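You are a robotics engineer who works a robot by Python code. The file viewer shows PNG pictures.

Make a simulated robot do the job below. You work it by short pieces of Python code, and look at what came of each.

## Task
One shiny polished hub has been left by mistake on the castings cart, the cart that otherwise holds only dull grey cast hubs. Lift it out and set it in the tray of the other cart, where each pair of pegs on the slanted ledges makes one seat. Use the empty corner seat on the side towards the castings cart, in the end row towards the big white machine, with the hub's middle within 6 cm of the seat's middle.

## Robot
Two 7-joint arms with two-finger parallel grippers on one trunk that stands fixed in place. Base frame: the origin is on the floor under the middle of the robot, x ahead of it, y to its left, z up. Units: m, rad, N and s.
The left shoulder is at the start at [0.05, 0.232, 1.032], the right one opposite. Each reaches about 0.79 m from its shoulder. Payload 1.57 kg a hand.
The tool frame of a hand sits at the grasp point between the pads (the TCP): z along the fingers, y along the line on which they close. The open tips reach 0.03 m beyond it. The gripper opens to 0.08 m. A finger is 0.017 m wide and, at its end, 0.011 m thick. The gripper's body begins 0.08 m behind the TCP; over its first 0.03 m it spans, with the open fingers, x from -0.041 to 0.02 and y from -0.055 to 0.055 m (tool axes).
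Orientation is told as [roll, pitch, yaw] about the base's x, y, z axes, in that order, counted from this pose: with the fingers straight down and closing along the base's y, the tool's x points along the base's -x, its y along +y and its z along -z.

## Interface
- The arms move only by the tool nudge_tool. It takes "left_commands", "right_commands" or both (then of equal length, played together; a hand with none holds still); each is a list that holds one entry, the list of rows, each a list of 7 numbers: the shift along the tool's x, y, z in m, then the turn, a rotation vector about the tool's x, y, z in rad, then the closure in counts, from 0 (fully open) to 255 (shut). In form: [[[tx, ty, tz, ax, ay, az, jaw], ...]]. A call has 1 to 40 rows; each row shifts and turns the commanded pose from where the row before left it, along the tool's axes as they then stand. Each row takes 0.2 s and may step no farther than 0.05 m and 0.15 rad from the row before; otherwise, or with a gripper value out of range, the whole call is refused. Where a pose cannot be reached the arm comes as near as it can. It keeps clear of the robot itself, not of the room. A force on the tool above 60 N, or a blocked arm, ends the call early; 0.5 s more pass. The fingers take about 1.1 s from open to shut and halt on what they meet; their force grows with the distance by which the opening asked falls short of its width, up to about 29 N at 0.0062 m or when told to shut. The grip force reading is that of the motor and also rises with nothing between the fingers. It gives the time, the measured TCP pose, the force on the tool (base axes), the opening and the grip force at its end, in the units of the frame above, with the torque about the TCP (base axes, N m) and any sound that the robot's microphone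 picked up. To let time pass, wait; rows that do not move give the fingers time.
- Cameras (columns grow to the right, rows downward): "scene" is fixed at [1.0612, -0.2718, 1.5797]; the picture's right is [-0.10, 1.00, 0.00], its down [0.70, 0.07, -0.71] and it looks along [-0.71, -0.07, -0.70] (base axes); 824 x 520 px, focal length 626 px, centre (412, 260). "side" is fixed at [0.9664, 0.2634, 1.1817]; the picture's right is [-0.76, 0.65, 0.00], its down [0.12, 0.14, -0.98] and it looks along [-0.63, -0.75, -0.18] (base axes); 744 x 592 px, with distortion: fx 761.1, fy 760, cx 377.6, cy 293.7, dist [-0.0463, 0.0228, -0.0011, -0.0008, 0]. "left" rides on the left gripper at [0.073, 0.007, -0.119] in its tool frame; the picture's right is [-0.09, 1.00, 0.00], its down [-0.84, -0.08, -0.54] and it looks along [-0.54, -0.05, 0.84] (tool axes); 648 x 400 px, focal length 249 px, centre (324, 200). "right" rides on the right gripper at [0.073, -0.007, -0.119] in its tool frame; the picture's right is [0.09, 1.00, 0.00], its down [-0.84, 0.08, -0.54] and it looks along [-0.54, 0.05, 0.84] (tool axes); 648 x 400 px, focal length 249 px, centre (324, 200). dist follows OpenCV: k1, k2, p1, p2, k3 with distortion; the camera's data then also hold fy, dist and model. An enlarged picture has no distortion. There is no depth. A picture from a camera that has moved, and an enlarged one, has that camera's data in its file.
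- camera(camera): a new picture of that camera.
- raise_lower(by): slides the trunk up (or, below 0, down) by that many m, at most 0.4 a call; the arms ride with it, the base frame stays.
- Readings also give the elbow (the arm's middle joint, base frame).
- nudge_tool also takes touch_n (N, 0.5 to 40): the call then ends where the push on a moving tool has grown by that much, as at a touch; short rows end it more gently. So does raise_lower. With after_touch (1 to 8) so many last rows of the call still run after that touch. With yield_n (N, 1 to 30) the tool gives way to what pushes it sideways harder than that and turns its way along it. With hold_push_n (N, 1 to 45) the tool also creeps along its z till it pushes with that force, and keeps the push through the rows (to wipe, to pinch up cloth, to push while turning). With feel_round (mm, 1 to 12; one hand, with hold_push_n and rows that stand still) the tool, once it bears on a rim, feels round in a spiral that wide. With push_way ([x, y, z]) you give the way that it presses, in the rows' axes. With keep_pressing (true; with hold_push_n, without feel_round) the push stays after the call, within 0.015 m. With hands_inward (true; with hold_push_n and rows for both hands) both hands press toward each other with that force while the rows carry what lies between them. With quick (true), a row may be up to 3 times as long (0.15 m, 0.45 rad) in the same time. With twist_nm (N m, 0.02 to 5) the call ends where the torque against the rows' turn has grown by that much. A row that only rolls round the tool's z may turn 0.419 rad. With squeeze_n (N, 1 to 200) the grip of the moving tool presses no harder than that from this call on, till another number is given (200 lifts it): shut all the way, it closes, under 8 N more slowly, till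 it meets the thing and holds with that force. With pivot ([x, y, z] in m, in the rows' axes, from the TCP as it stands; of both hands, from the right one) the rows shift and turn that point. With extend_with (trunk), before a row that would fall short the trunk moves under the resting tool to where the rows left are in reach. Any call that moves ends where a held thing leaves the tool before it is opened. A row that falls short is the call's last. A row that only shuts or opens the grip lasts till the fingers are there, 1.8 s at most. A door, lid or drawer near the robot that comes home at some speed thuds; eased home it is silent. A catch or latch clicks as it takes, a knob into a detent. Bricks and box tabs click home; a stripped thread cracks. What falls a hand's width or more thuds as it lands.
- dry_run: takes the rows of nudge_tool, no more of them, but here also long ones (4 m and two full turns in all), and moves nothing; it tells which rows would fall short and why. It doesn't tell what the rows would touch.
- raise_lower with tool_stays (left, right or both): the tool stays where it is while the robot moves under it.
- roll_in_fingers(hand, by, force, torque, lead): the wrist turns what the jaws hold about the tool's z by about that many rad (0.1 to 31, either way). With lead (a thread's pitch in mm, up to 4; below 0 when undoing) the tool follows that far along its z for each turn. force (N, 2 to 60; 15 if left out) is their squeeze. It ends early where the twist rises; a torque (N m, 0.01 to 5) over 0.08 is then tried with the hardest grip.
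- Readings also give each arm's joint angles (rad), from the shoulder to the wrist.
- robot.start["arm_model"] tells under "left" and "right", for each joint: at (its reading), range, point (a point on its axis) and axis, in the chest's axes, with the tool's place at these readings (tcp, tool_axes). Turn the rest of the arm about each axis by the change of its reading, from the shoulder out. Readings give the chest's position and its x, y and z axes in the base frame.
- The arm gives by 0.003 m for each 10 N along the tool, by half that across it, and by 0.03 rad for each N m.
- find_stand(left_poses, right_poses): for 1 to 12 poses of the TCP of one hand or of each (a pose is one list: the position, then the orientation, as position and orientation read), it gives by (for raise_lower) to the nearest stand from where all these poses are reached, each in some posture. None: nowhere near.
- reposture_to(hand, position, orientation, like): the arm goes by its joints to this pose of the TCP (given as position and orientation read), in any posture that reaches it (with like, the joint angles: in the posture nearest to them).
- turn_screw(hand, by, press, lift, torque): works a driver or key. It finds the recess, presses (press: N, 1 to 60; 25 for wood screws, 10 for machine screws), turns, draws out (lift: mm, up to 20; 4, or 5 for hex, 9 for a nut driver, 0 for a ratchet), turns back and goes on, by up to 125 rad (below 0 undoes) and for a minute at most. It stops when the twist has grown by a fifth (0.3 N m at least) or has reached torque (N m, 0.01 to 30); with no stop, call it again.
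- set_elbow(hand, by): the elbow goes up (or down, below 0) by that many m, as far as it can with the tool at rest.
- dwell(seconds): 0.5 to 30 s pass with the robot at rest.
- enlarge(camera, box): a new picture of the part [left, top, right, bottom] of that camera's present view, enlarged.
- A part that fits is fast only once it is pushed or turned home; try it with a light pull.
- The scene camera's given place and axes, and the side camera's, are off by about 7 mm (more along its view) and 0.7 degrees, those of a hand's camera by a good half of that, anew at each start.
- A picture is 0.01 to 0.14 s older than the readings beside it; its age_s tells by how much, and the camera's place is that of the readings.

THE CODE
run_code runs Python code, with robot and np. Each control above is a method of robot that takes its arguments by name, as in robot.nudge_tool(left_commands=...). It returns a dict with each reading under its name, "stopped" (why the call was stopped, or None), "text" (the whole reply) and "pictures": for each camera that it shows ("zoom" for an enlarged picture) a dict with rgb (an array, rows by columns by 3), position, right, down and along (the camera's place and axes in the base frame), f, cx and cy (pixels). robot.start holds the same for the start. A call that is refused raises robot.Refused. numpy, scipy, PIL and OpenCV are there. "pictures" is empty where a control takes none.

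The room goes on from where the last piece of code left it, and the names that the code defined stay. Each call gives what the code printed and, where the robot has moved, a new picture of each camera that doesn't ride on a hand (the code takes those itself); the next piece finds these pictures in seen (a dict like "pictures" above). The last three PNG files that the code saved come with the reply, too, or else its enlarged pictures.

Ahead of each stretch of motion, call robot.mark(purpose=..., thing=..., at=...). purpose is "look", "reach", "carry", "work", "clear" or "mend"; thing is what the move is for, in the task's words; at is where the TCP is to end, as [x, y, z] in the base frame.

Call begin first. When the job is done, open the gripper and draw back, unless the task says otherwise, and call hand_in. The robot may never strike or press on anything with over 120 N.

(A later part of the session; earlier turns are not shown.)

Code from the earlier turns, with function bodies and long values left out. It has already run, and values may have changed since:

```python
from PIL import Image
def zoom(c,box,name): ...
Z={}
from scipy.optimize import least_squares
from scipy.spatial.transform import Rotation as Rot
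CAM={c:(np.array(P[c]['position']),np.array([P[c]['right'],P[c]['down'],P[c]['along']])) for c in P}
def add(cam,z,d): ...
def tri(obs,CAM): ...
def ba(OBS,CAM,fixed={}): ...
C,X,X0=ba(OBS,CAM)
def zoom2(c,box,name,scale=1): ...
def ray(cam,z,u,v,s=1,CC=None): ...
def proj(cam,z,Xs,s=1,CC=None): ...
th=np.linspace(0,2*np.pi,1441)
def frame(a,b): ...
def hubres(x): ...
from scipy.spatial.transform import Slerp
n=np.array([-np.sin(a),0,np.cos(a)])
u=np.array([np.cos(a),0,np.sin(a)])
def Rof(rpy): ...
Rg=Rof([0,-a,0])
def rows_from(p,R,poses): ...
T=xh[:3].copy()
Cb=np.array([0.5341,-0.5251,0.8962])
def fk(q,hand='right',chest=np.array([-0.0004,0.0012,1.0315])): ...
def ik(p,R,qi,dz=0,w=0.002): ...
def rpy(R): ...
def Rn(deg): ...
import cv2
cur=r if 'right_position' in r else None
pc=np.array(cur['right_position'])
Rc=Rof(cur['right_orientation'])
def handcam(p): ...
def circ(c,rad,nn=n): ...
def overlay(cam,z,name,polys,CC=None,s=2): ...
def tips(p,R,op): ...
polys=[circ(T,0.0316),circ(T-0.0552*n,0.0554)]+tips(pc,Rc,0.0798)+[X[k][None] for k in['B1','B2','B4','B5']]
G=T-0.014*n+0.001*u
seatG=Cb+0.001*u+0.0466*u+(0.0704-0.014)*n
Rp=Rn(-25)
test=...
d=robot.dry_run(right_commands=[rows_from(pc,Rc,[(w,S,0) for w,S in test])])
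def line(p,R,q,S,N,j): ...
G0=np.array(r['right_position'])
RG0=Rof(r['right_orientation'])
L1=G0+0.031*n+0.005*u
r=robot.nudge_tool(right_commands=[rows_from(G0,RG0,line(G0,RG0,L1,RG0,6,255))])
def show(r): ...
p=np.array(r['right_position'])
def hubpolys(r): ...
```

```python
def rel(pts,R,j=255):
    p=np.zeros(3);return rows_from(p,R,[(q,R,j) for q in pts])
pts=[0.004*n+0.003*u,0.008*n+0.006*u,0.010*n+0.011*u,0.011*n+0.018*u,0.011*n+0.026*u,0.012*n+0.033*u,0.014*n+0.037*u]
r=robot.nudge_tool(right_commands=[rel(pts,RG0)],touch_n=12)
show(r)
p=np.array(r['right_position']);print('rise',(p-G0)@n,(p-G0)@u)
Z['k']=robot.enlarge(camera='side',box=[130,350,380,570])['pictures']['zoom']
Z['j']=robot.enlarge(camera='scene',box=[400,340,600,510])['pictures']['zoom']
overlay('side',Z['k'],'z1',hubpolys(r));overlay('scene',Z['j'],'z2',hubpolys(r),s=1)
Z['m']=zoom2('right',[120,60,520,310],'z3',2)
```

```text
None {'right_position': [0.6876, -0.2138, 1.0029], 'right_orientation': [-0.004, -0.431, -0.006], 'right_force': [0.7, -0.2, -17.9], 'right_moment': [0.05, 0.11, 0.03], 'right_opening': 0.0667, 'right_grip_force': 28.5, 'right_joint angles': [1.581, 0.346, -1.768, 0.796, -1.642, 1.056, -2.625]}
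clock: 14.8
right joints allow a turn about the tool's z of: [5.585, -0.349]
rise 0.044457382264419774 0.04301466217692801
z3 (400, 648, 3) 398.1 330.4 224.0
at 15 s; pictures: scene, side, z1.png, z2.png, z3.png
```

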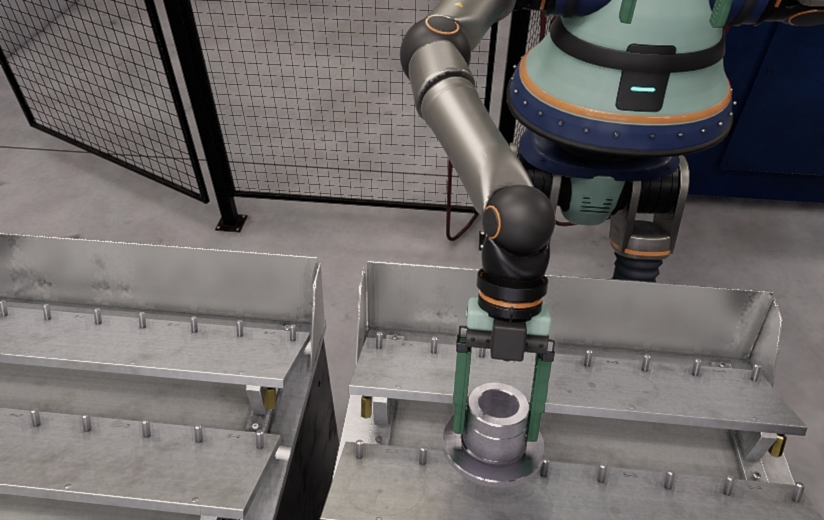

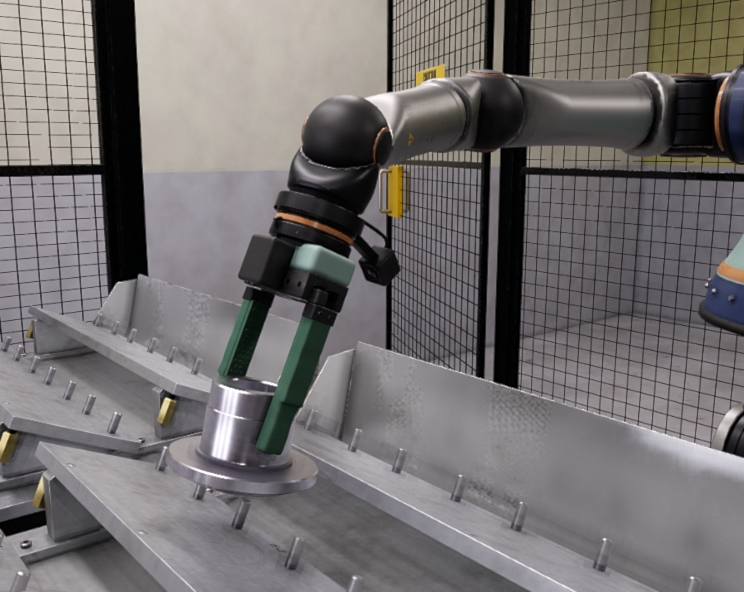

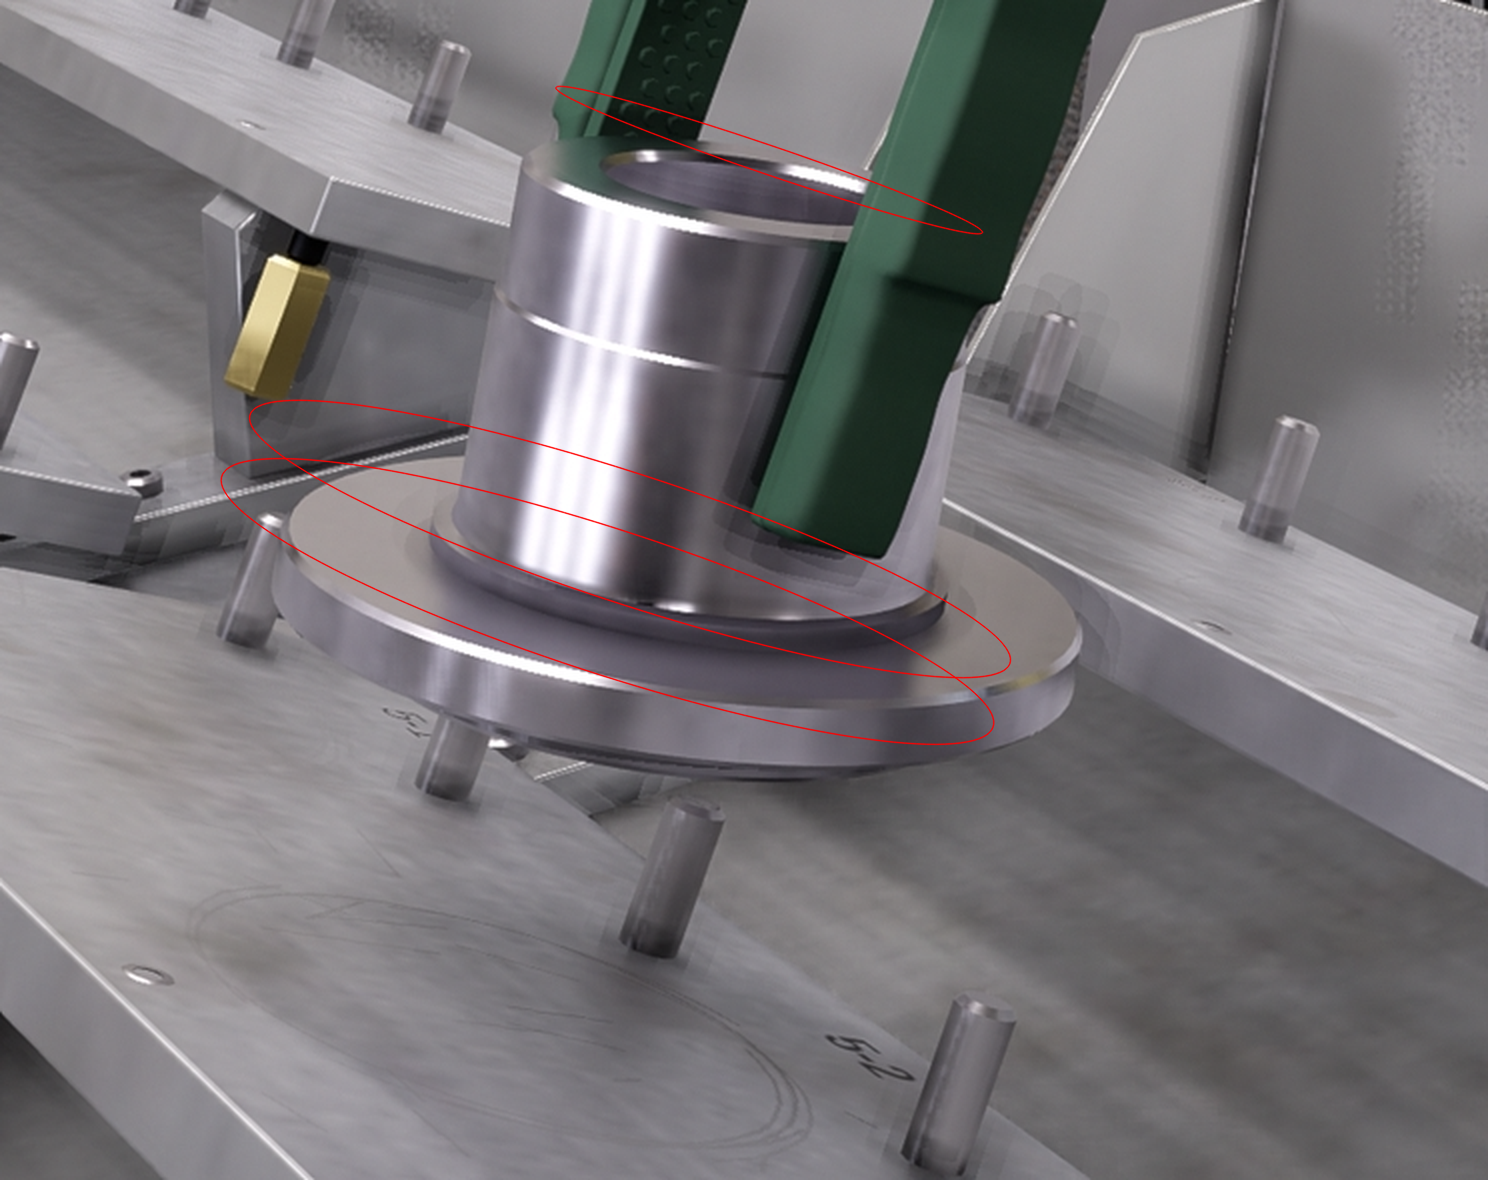

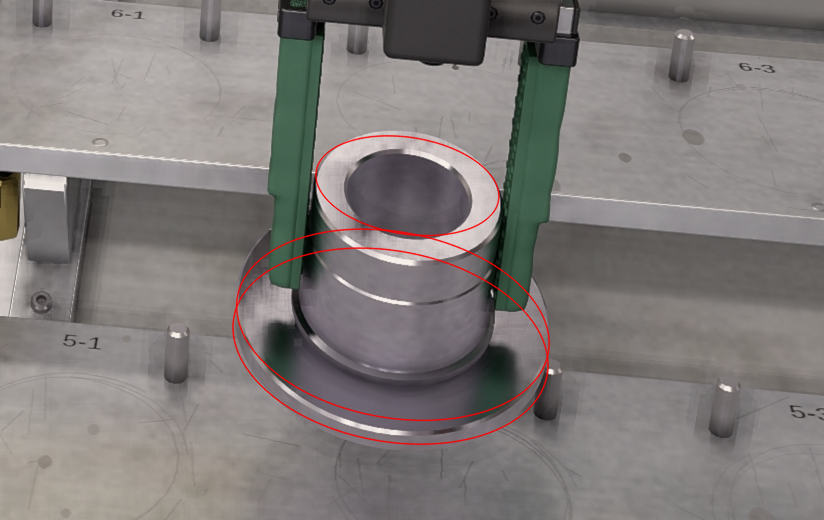

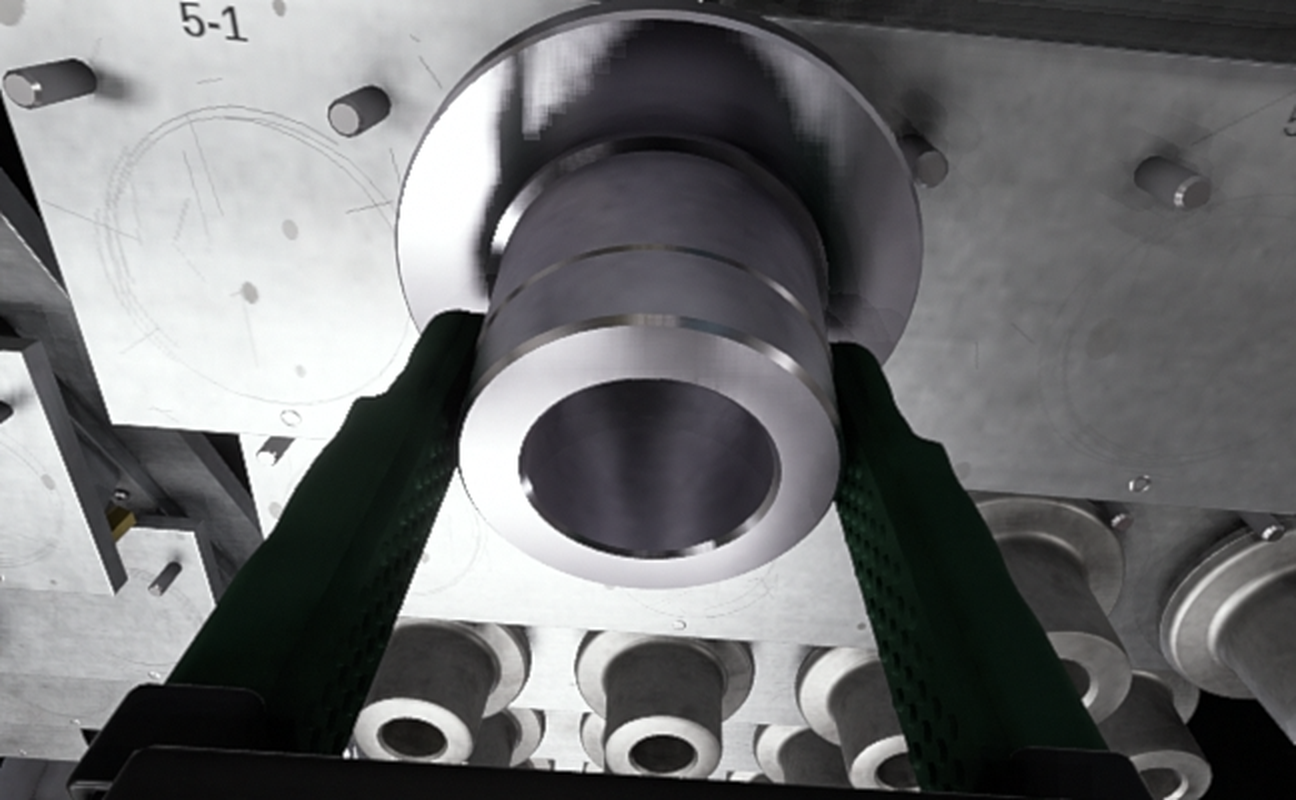

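```python
HM={'top':(0.0316,0),'topw':(0.0328,-0.0011),'bore':(0.0222,0.0),'ft':(0.0554,-0.0552),'fb':(0.0561,-0.0642),'step':(0.0331,-0.0192)}
def fithub(obs,c0,a0,b0=0):
    def f(x):
        nn,e1,e2=frame(x[3],x[4]);r=[]
        for k,cam,z,s_,CC,uv in obs:
            rad,h=HM[k];pts=x[:3]+nn*h+rad*(np.outer(np.cos(th),e1)+np.outer(np.sin(th),e2))
            q=proj(cam,z,pts,s_,CC)
            for p in uv:r.append(np.min(np.linalg.norm(q-p,axis=1))/s_)
        return np.array(r)
    s=least_squares(f,np.r_[c0,a0,b0],loss='soft_l1',x_scale=[.001]*3+[.02]*2)
    print('top',s.x[:3],'tilt',np.degrees(s.x[3:]),'rms',np.sqrt(np.mean(s.fun**2)))
    return s.x[:3],frame(*s.x[3:])[0]
r3=r;p3=np.array(r['right_position']);R3=Rof(r['right_orientation'])
obs=[('top','side',Z['k'],2,None,[(528,165),(560,143),(640,135),(720,142),(600,198),(700,218),(840,228)]),
('ft','side',Z['k'],2,None,[(290,530),(330,485),(440,457),(330,585),(450,640),(600,682),(800,702),(980,690),(1078,630),(1050,570),(960,525)]),
('fb','side',Z['k'],2,None,[(273,585),(310,650),(430,712),(600,752),(800,767),(980,752),(1072,695)]),
('bore','scene',Z['j'],1,None,[(345,187),(405,149),(471,200),(412,238)]),
('topw','scene',Z['j'],1,None,[(314,190),(390,131),(503,205),(415,265)])]
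T3,n3=fithub(obs,p3+0.01*n,0.15)
print('top in tool',R3.T@(T3-p3),'axis in tool',R3.T@n3)
hc={'right':handcam(Z['m'])}
obs2=[('topw','right',Z['m'],2,hc,[(457,450),(500,372),(650,314),(790,370),(842,465),(780,552),(650,588),(520,550)]),
('bore','right',Z['m'],2,hc,[(518,468),(650,378),(781,468),(650,558)]),
('ft','right',Z['m'],2,hc,[(399,230),(450,105),(540,35),(660,10),(800,50),(890,135),(920,240)])]
T3b,n3b=fithub(obs2,p3+0.01*n,0.15)
print('top in tool',R3.T@(T3b-p3),'axis in tool',R3.T@n3b)
print('at grasp',RG0.T@(T-G0))
fl=circ(T3-0.0552*n3,0.0561,n3);Bb=np.array([0.6991,-0.2248,0.8964])
i=((fl-Bb)@u).argmin();print('flange near edge u,n',(fl[i]-Bb)@u,(fl[i]-Bb)@n,fl[i])
m2=zoom2('right',[120,60,520,310],'z3',2)
print(np.abs(m2['rgb'].astype(int)-Z['m']['rgb']).mean())
```

```text
top [ 0.6851 -0.2132  1.012 ] tilt [12.2705  0.3403] rms 1.9675576008751385
top in tool [-0.0015  0.0005 -0.0093] axis in tool [-0.2151  0.0008 -0.9766]
top [ 0.6862 -0.2156  1.0123] tilt [11.5928  0.3037] rms 1.5713571458452011
top in tool [-0.0026 -0.0018 -0.0091] axis in tool [-0.2267  0.0002 -0.974 ]
at grasp [ 0.0001 -0.0004 -0.0133]
flange near edge u,n -0.03094198421807141 0.06907558725998238 [ 0.642  -0.2136  0.9461]
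z3 (400, 648, 3) 398.1 330.4 224.0
3.954326131687243
at 15 s; pictures: z3.png
```

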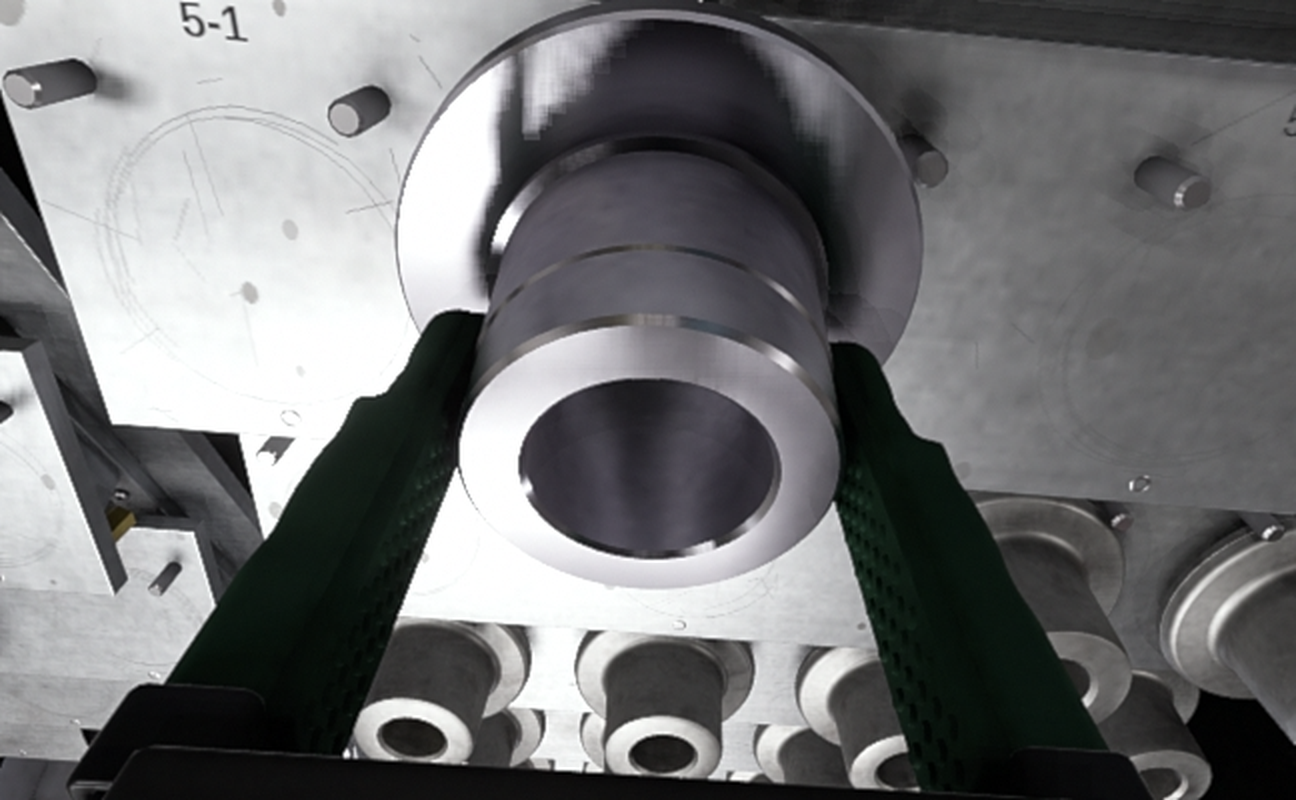

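```python
r=robot.dwell(seconds=1.0);show(r)
m3=zoom2('right',[120,60,520,310],'z3',2)
def flow(a_,b_,pts):
    g=lambda z:cv2.GaussianBlur(cv2.cvtColor(z['rgb'],cv2.COLOR_RGB2GRAY),(3,3),0)
    p=np.float32(pts).reshape(-1,1,2)
    q,st_,e=cv2.calcOpticalFlowPyrLK(g(a_),g(b_),p,None,winSize=(31,31),maxLevel=2)
    return (q-p).reshape(-1,2)
pts_=[(325,190),(325,278),(262,234),(390,234),(325,122),(325,70),(200,115),(180,55),(590,92)]
print(flow(Z['m'],m3,pts_))
```

```text
None {'right_position': [0.6878, -0.2141, 1.0029], 'right_orientation': [0.0, -0.431, -0.007], 'right_force': [0.3, 1.0, -17.4], 'right_mean force': [-0.32, 0.06, -17.44], 'right_moment': [-0.06, 0.13, -0.03], 'right_opening': 0.0666, 'right_grip_force': 29.0, 'right_joint angles': [1.58, 0.349, -1.766, 0.796, -1.639, 1.054, -2.63]}
clock: 15.8
z3 (400, 648, 3) 398.1 330.4 224.0
[[37.2019 13.4254]
 [-1.1194 -2.1581]
 [-0.1514 -0.0701]
 [-1.09    0.0356]
 [ 4.2101 -1.7735]
 [ 0.5916 -3.8897]
 [-0.384  -8.3667]
 [-2.4784 -1.0856]
 [-2.4766 -1.7853]]
at 16 s; pictures: scene, side, z3.png
```

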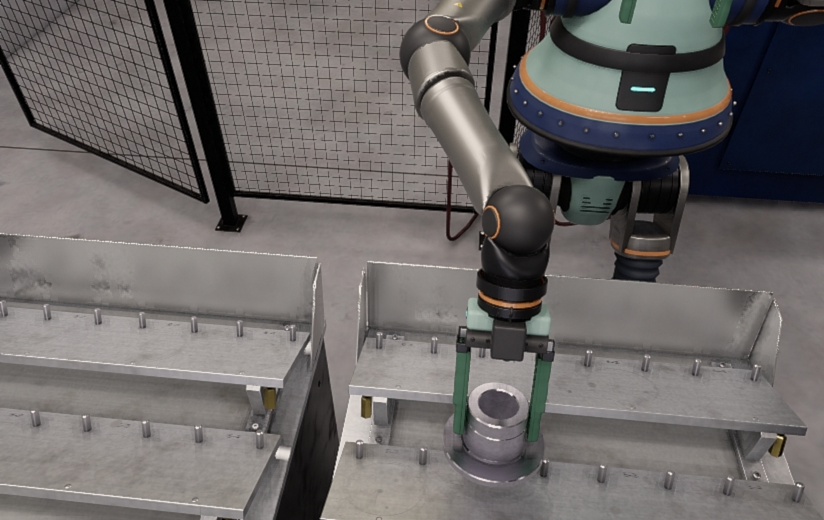

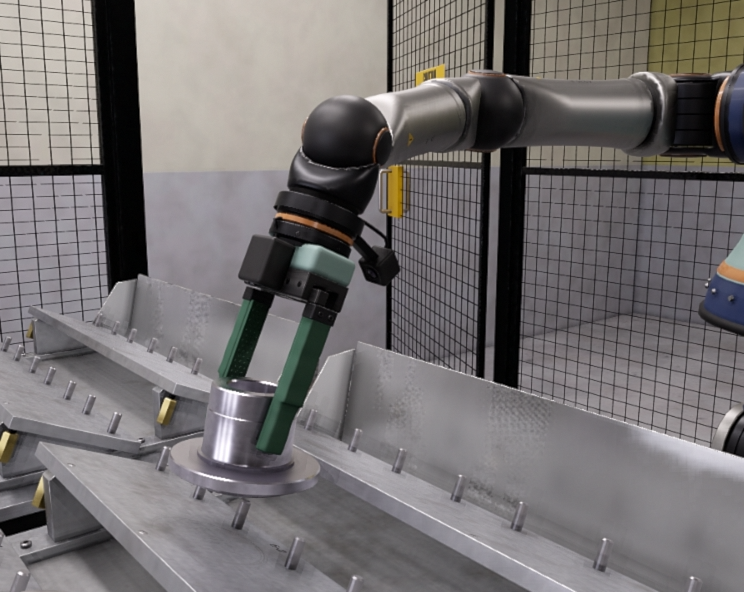

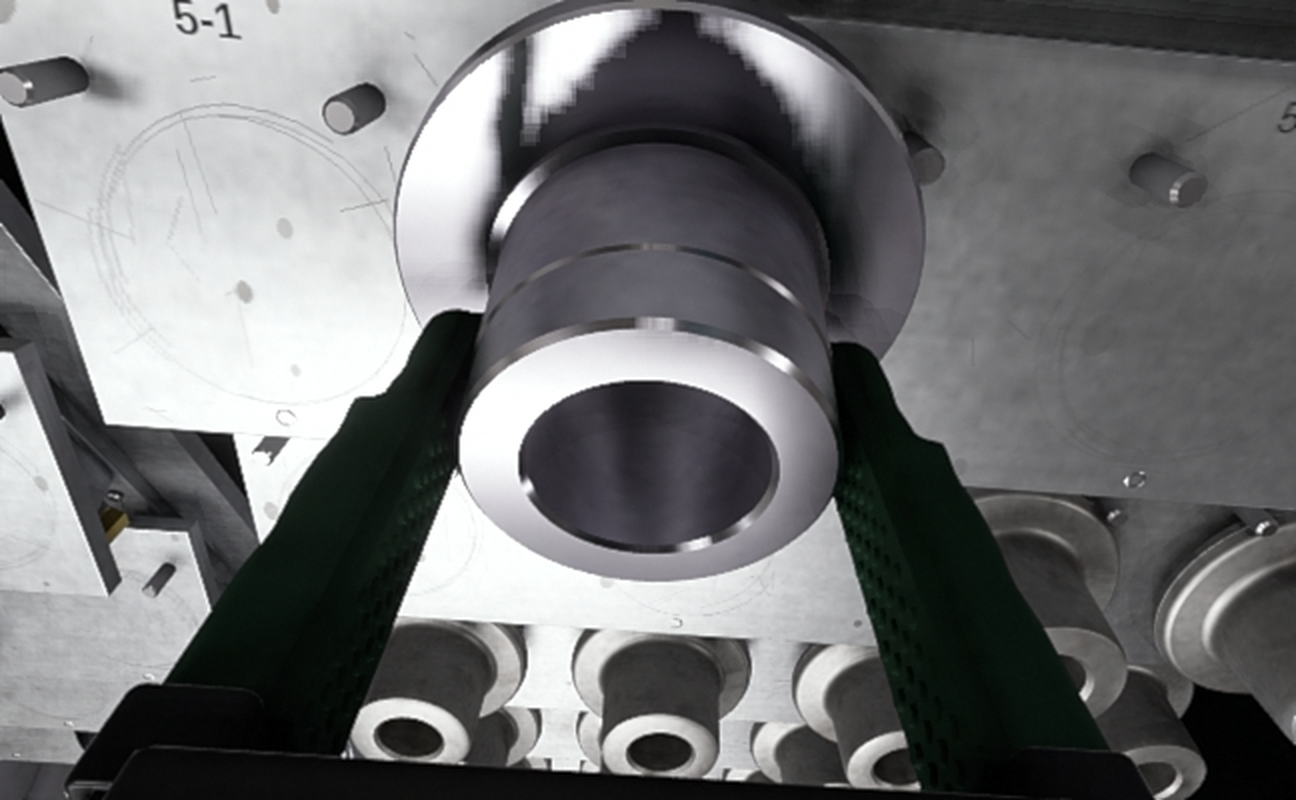

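```python
r4=r;p4=np.array(r['right_position']);R4=Rof(r['right_orientation'])
hc={'right':handcam(m3)}
obs2=[('topw','right',m3,2,hc,[(458,447),(500,373),(650,317),(790,372),(839,460),(780,546),(655,581),(520,544)]),
('bore','right',m3,2,hc,[(519,466),(650,380),(779,466),(650,553)]),
('ft','right',m3,2,hc,[(396,225),(450,95),(540,26),(660,2),(800,42),(890,122),(923,235)])]
T4b,n4b=fithub(obs2,p4+0.01*n,0.15)
print('top in tool',R4.T@(T4b-p4),'axis in tool',R4.T@n4b)
k2=robot.enlarge(camera='side',box=[130,350,380,570])['pictures']['zoom']
def hp(Tt,nn): return [circ(Tt,0.0316,nn),circ(Tt-0.0552*nn,0.0554,nn),circ(Tt-0.0642*nn,0.0561,nn)]
overlay('side',k2,'z1',hp(T3,n3))
overlay('side',Z['k'],'z2',hp(T3,n3))
```

```text
top [ 0.6858 -0.217   1.0117] tilt [ 9.5771 -0.065 ] rms 1.6397441871523672
top in tool [-0.0019 -0.0029 -0.0088] axis in tool [-0.2608 -0.0023 -0.9654]
at 16 s; pictures: z1.png, z2.png
```

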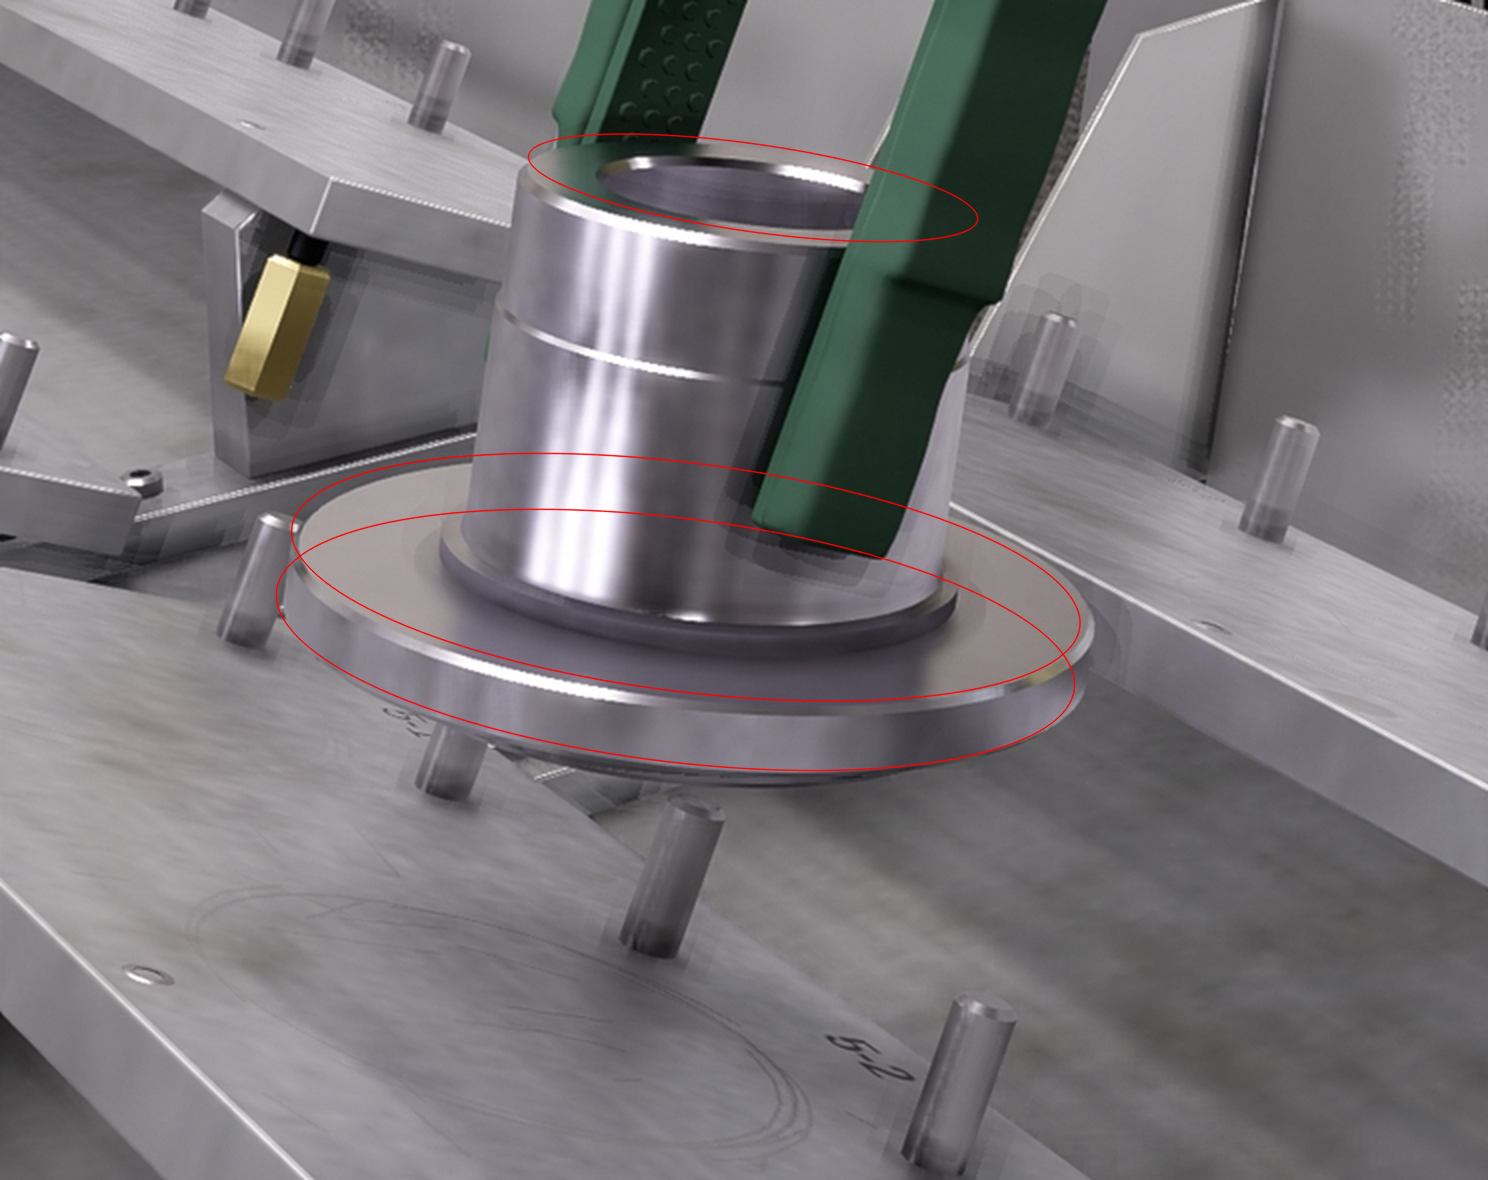

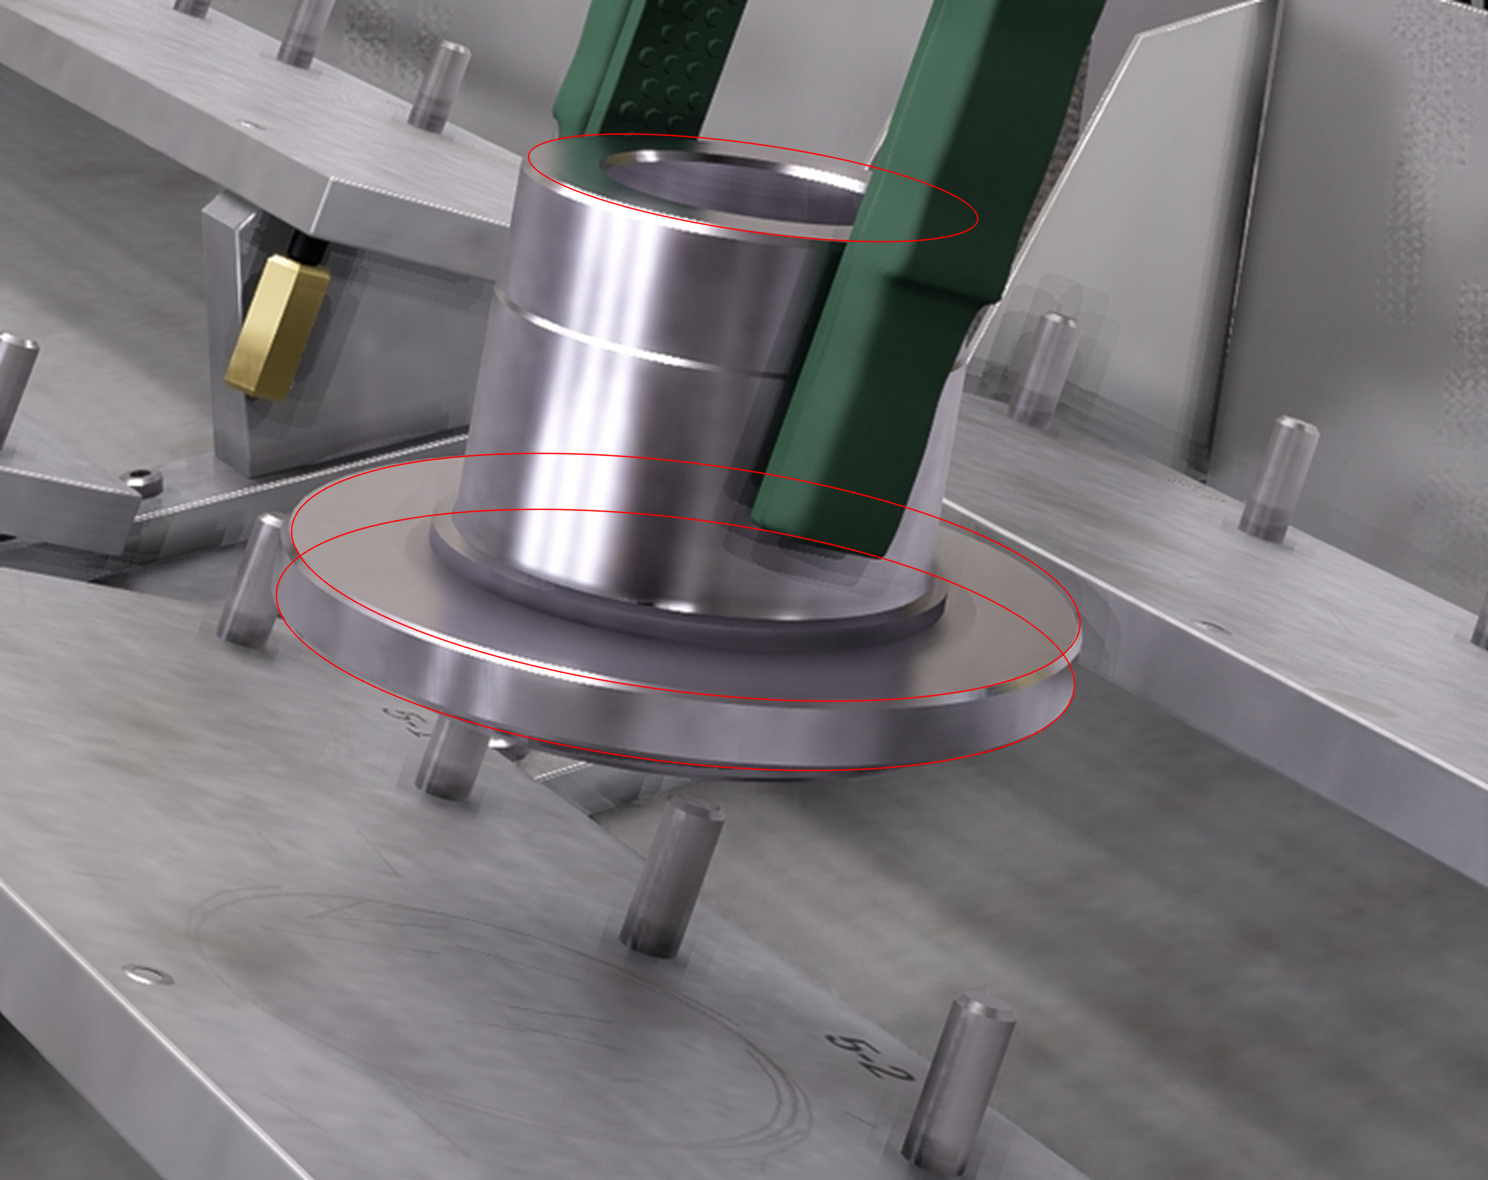

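```python
from scipy.interpolate import CubicSpline,PchipInterpolator
from scipy.special import comb
yaw=-18
Rp=Rn(yaw);up=-Rp[:,0]
Sc=Cb+0.001*u+0.0466*u   # seat centre on ledge
hover=Sc+0.004*u+0.017*up+0.076*n+np.array([0,0,0.014])
print(hover)
ctrl=np.array([p4,p4+[0.003,0,0.055],p4+[-0.01,-0.04,0.075],[0.60,-0.47,1.075],hover+[-0.002,0,0.055],hover])
def bez(ctrl,t):
    m=len(ctrl)-1;return sum(comb(m,i)*t**i*(1-t)**(m-i)*ctrl[i] for i in range(m+1))
tt=np.linspace(0,1,400);cp=np.array([bez(ctrl,t) for t in tt]);sl=np.r_[0,np.cumsum(np.linalg.norm(np.diff(cp,axis=0),axis=1))]
N=19;poses=[];SL=Slerp([0,1],Rot.from_matrix([R4,Rp]))
for k in range(1,N+1):
    t=k/N;s_=t*t*(3-2*t);q=np.array([np.interp(s_*sl[-1],sl,cp[:,i]) for i in range(3)])
    poses.append((q,SL(min(1,s_*1.05)).as_matrix(),255));print(k,q)
rows=rows_from(p4,R4,poses)
fin=[(Sc+0.065*n,Rp,255),(Sc+0.055*n,Rp,255),(Sc+0.19*n,Rp,255)]
print(robot.dry_run(right_commands=[rows_from(p4,R4,poses+fin)])['text'])
q=np.array(r4['right_joint angles'])
for w,S,_ in poses[::3]+fin:
    q,e=ik(w,S,q,0.2,w=1e-3);print(q,round(e,4))
```

```text
[ 0.5637 -0.5304  1.0076]
1 [ 0.688  -0.2142  1.0061]
2 [ 0.6881 -0.2151  1.0151]
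3 [ 0.6871 -0.22    1.0283]
4 [ 0.6833 -0.2325  1.0416]
5 [ 0.6768 -0.2516  1.0515]
6 [ 0.6686 -0.2749  1.0582]
7 [ 0.659  -0.3009  1.0628]
8 [ 0.6485 -0.3287  1.0655]
9 [ 0.6374 -0.3574  1.0668]
10 [ 0.626  -0.3864  1.0668]
11 [ 0.6144 -0.415   1.0654]
12 [ 0.603  -0.4424  1.0627]
13 [ 0.5921 -0.4679  1.0584]
14 [ 0.5821 -0.4907  1.0523]
15 [ 0.5734 -0.5096  1.0437]
16 [ 0.5671 -0.5228  1.0321]
17 [ 0.5642 -0.5289  1.0197]
18 [ 0.5637 -0.5303  1.0108]
19 [ 0.5637 -0.5304  1.0076]
every row is in reach
[ 1.5779  0.3422 -1.7611  0.7724 -1.631   1.0574 -2.647 ] 0.0
[ 1.6426  0.4073 -1.7479  0.8361 -1.6146  1.1157 -2.6291] 0.0
[ 1.6945  0.6233 -1.7416  1.0098 -1.605   1.143  -2.6199] 0.0
[ 1.7117  0.85   -1.7325  1.1137 -1.5807  1.1456 -2.679 ] 0.0
[ 1.6967  1.0254 -1.72    1.1162 -1.5342  1.1317 -2.7935] 0.0
[ 1.6377  1.1191 -1.7156  1.0679 -1.4781  1.0789 -2.8963] 0.0
[ 1.5832  1.1235 -1.7218  1.0483 -1.4566  1.0213 -2.9207] 0.0
[ 1.5252  1.1657 -1.746   1.1312 -1.4724  0.9345 -2.8772] 0.0
[ 1.5024  1.1427 -1.7467  1.0972 -1.4584  0.9142 -2.8921] 0.0
[ 1.748   1.3731 -1.6263  1.4105 -1.5717  1.2607 -2.7884] 0.0
at 16 s; pictures: scene, side
```

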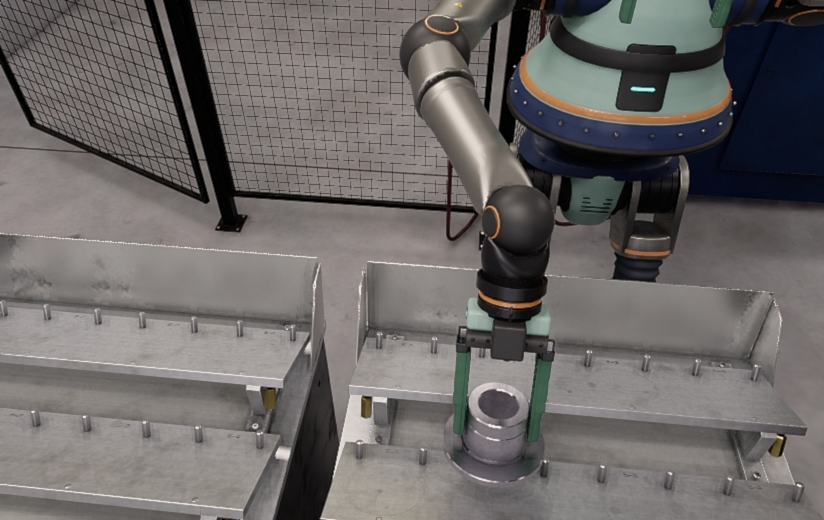

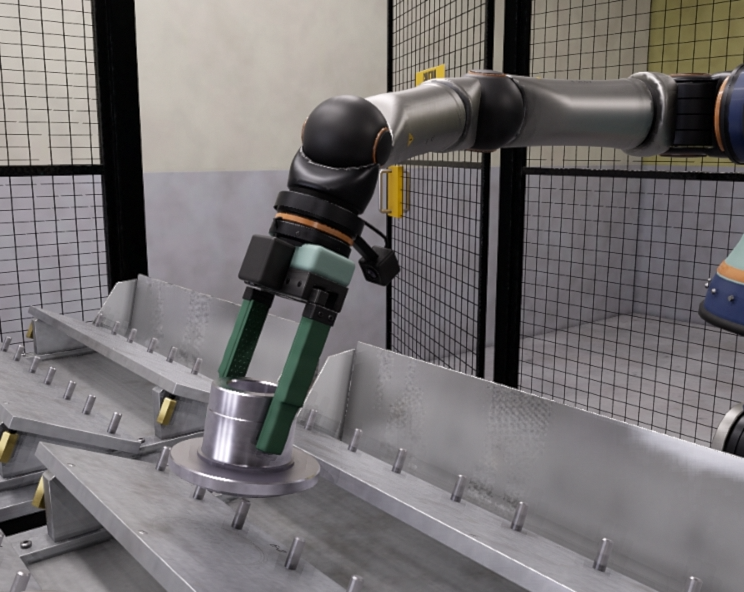

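```python
Rp=Rn(-20);up=-Rp[:,0];SL=Slerp([0,1],Rot.from_matrix([R4,Rp]))
poses=[(q,SL(min(1,1.05*((k+1)/N)**2*(3-2*(k+1)/N))).as_matrix(),255) for k,(q,_,_) in enumerate(poses)]
robot.mark(purpose='carry',thing='shiny polished hub',at=[float(v) for v in Sc+0.065*n])
r=robot.nudge_tool(right_commands=[rows_from(p4,R4,poses)]);show(r)
r5=r;p5=np.array(r['right_position']);R5=Rof(r['right_orientation'])
Z['k']=zoom2('side',[130,280,310,440],'z1',2)
Z['j']=zoom2('scene',[170,250,350,410],'z2',2)
Z['m']=zoom2('right',[100,20,540,310],'z3',2)
```

```text
None {'right_position': [0.5625, -0.5277, 1.0086], 'right_orientation': [0.153, -0.405, -0.379], 'right_force': [-0.4, -0.2, -17.8], 'right_moment': [-0.07, 0.12, -0.03], 'right_opening': 0.0666, 'right_grip_force': 28.8, 'right_joint angles': [1.599, 1.138, -1.73, 1.089, -1.477, 1.026, -2.857]}
clock: 20.5
right joints allow a turn about the tool's z of: [5.76, 0.0]
z1 (590, 744, 3) 2784.9 951.3 50.0
z2 (520, 824, 3) 2035.0 906.0 32.5
z3 (400, 648, 3) 343.2 329.5 248.3
at 21 s; pictures: scene, side, z1.png, z2.png, z3.png
```

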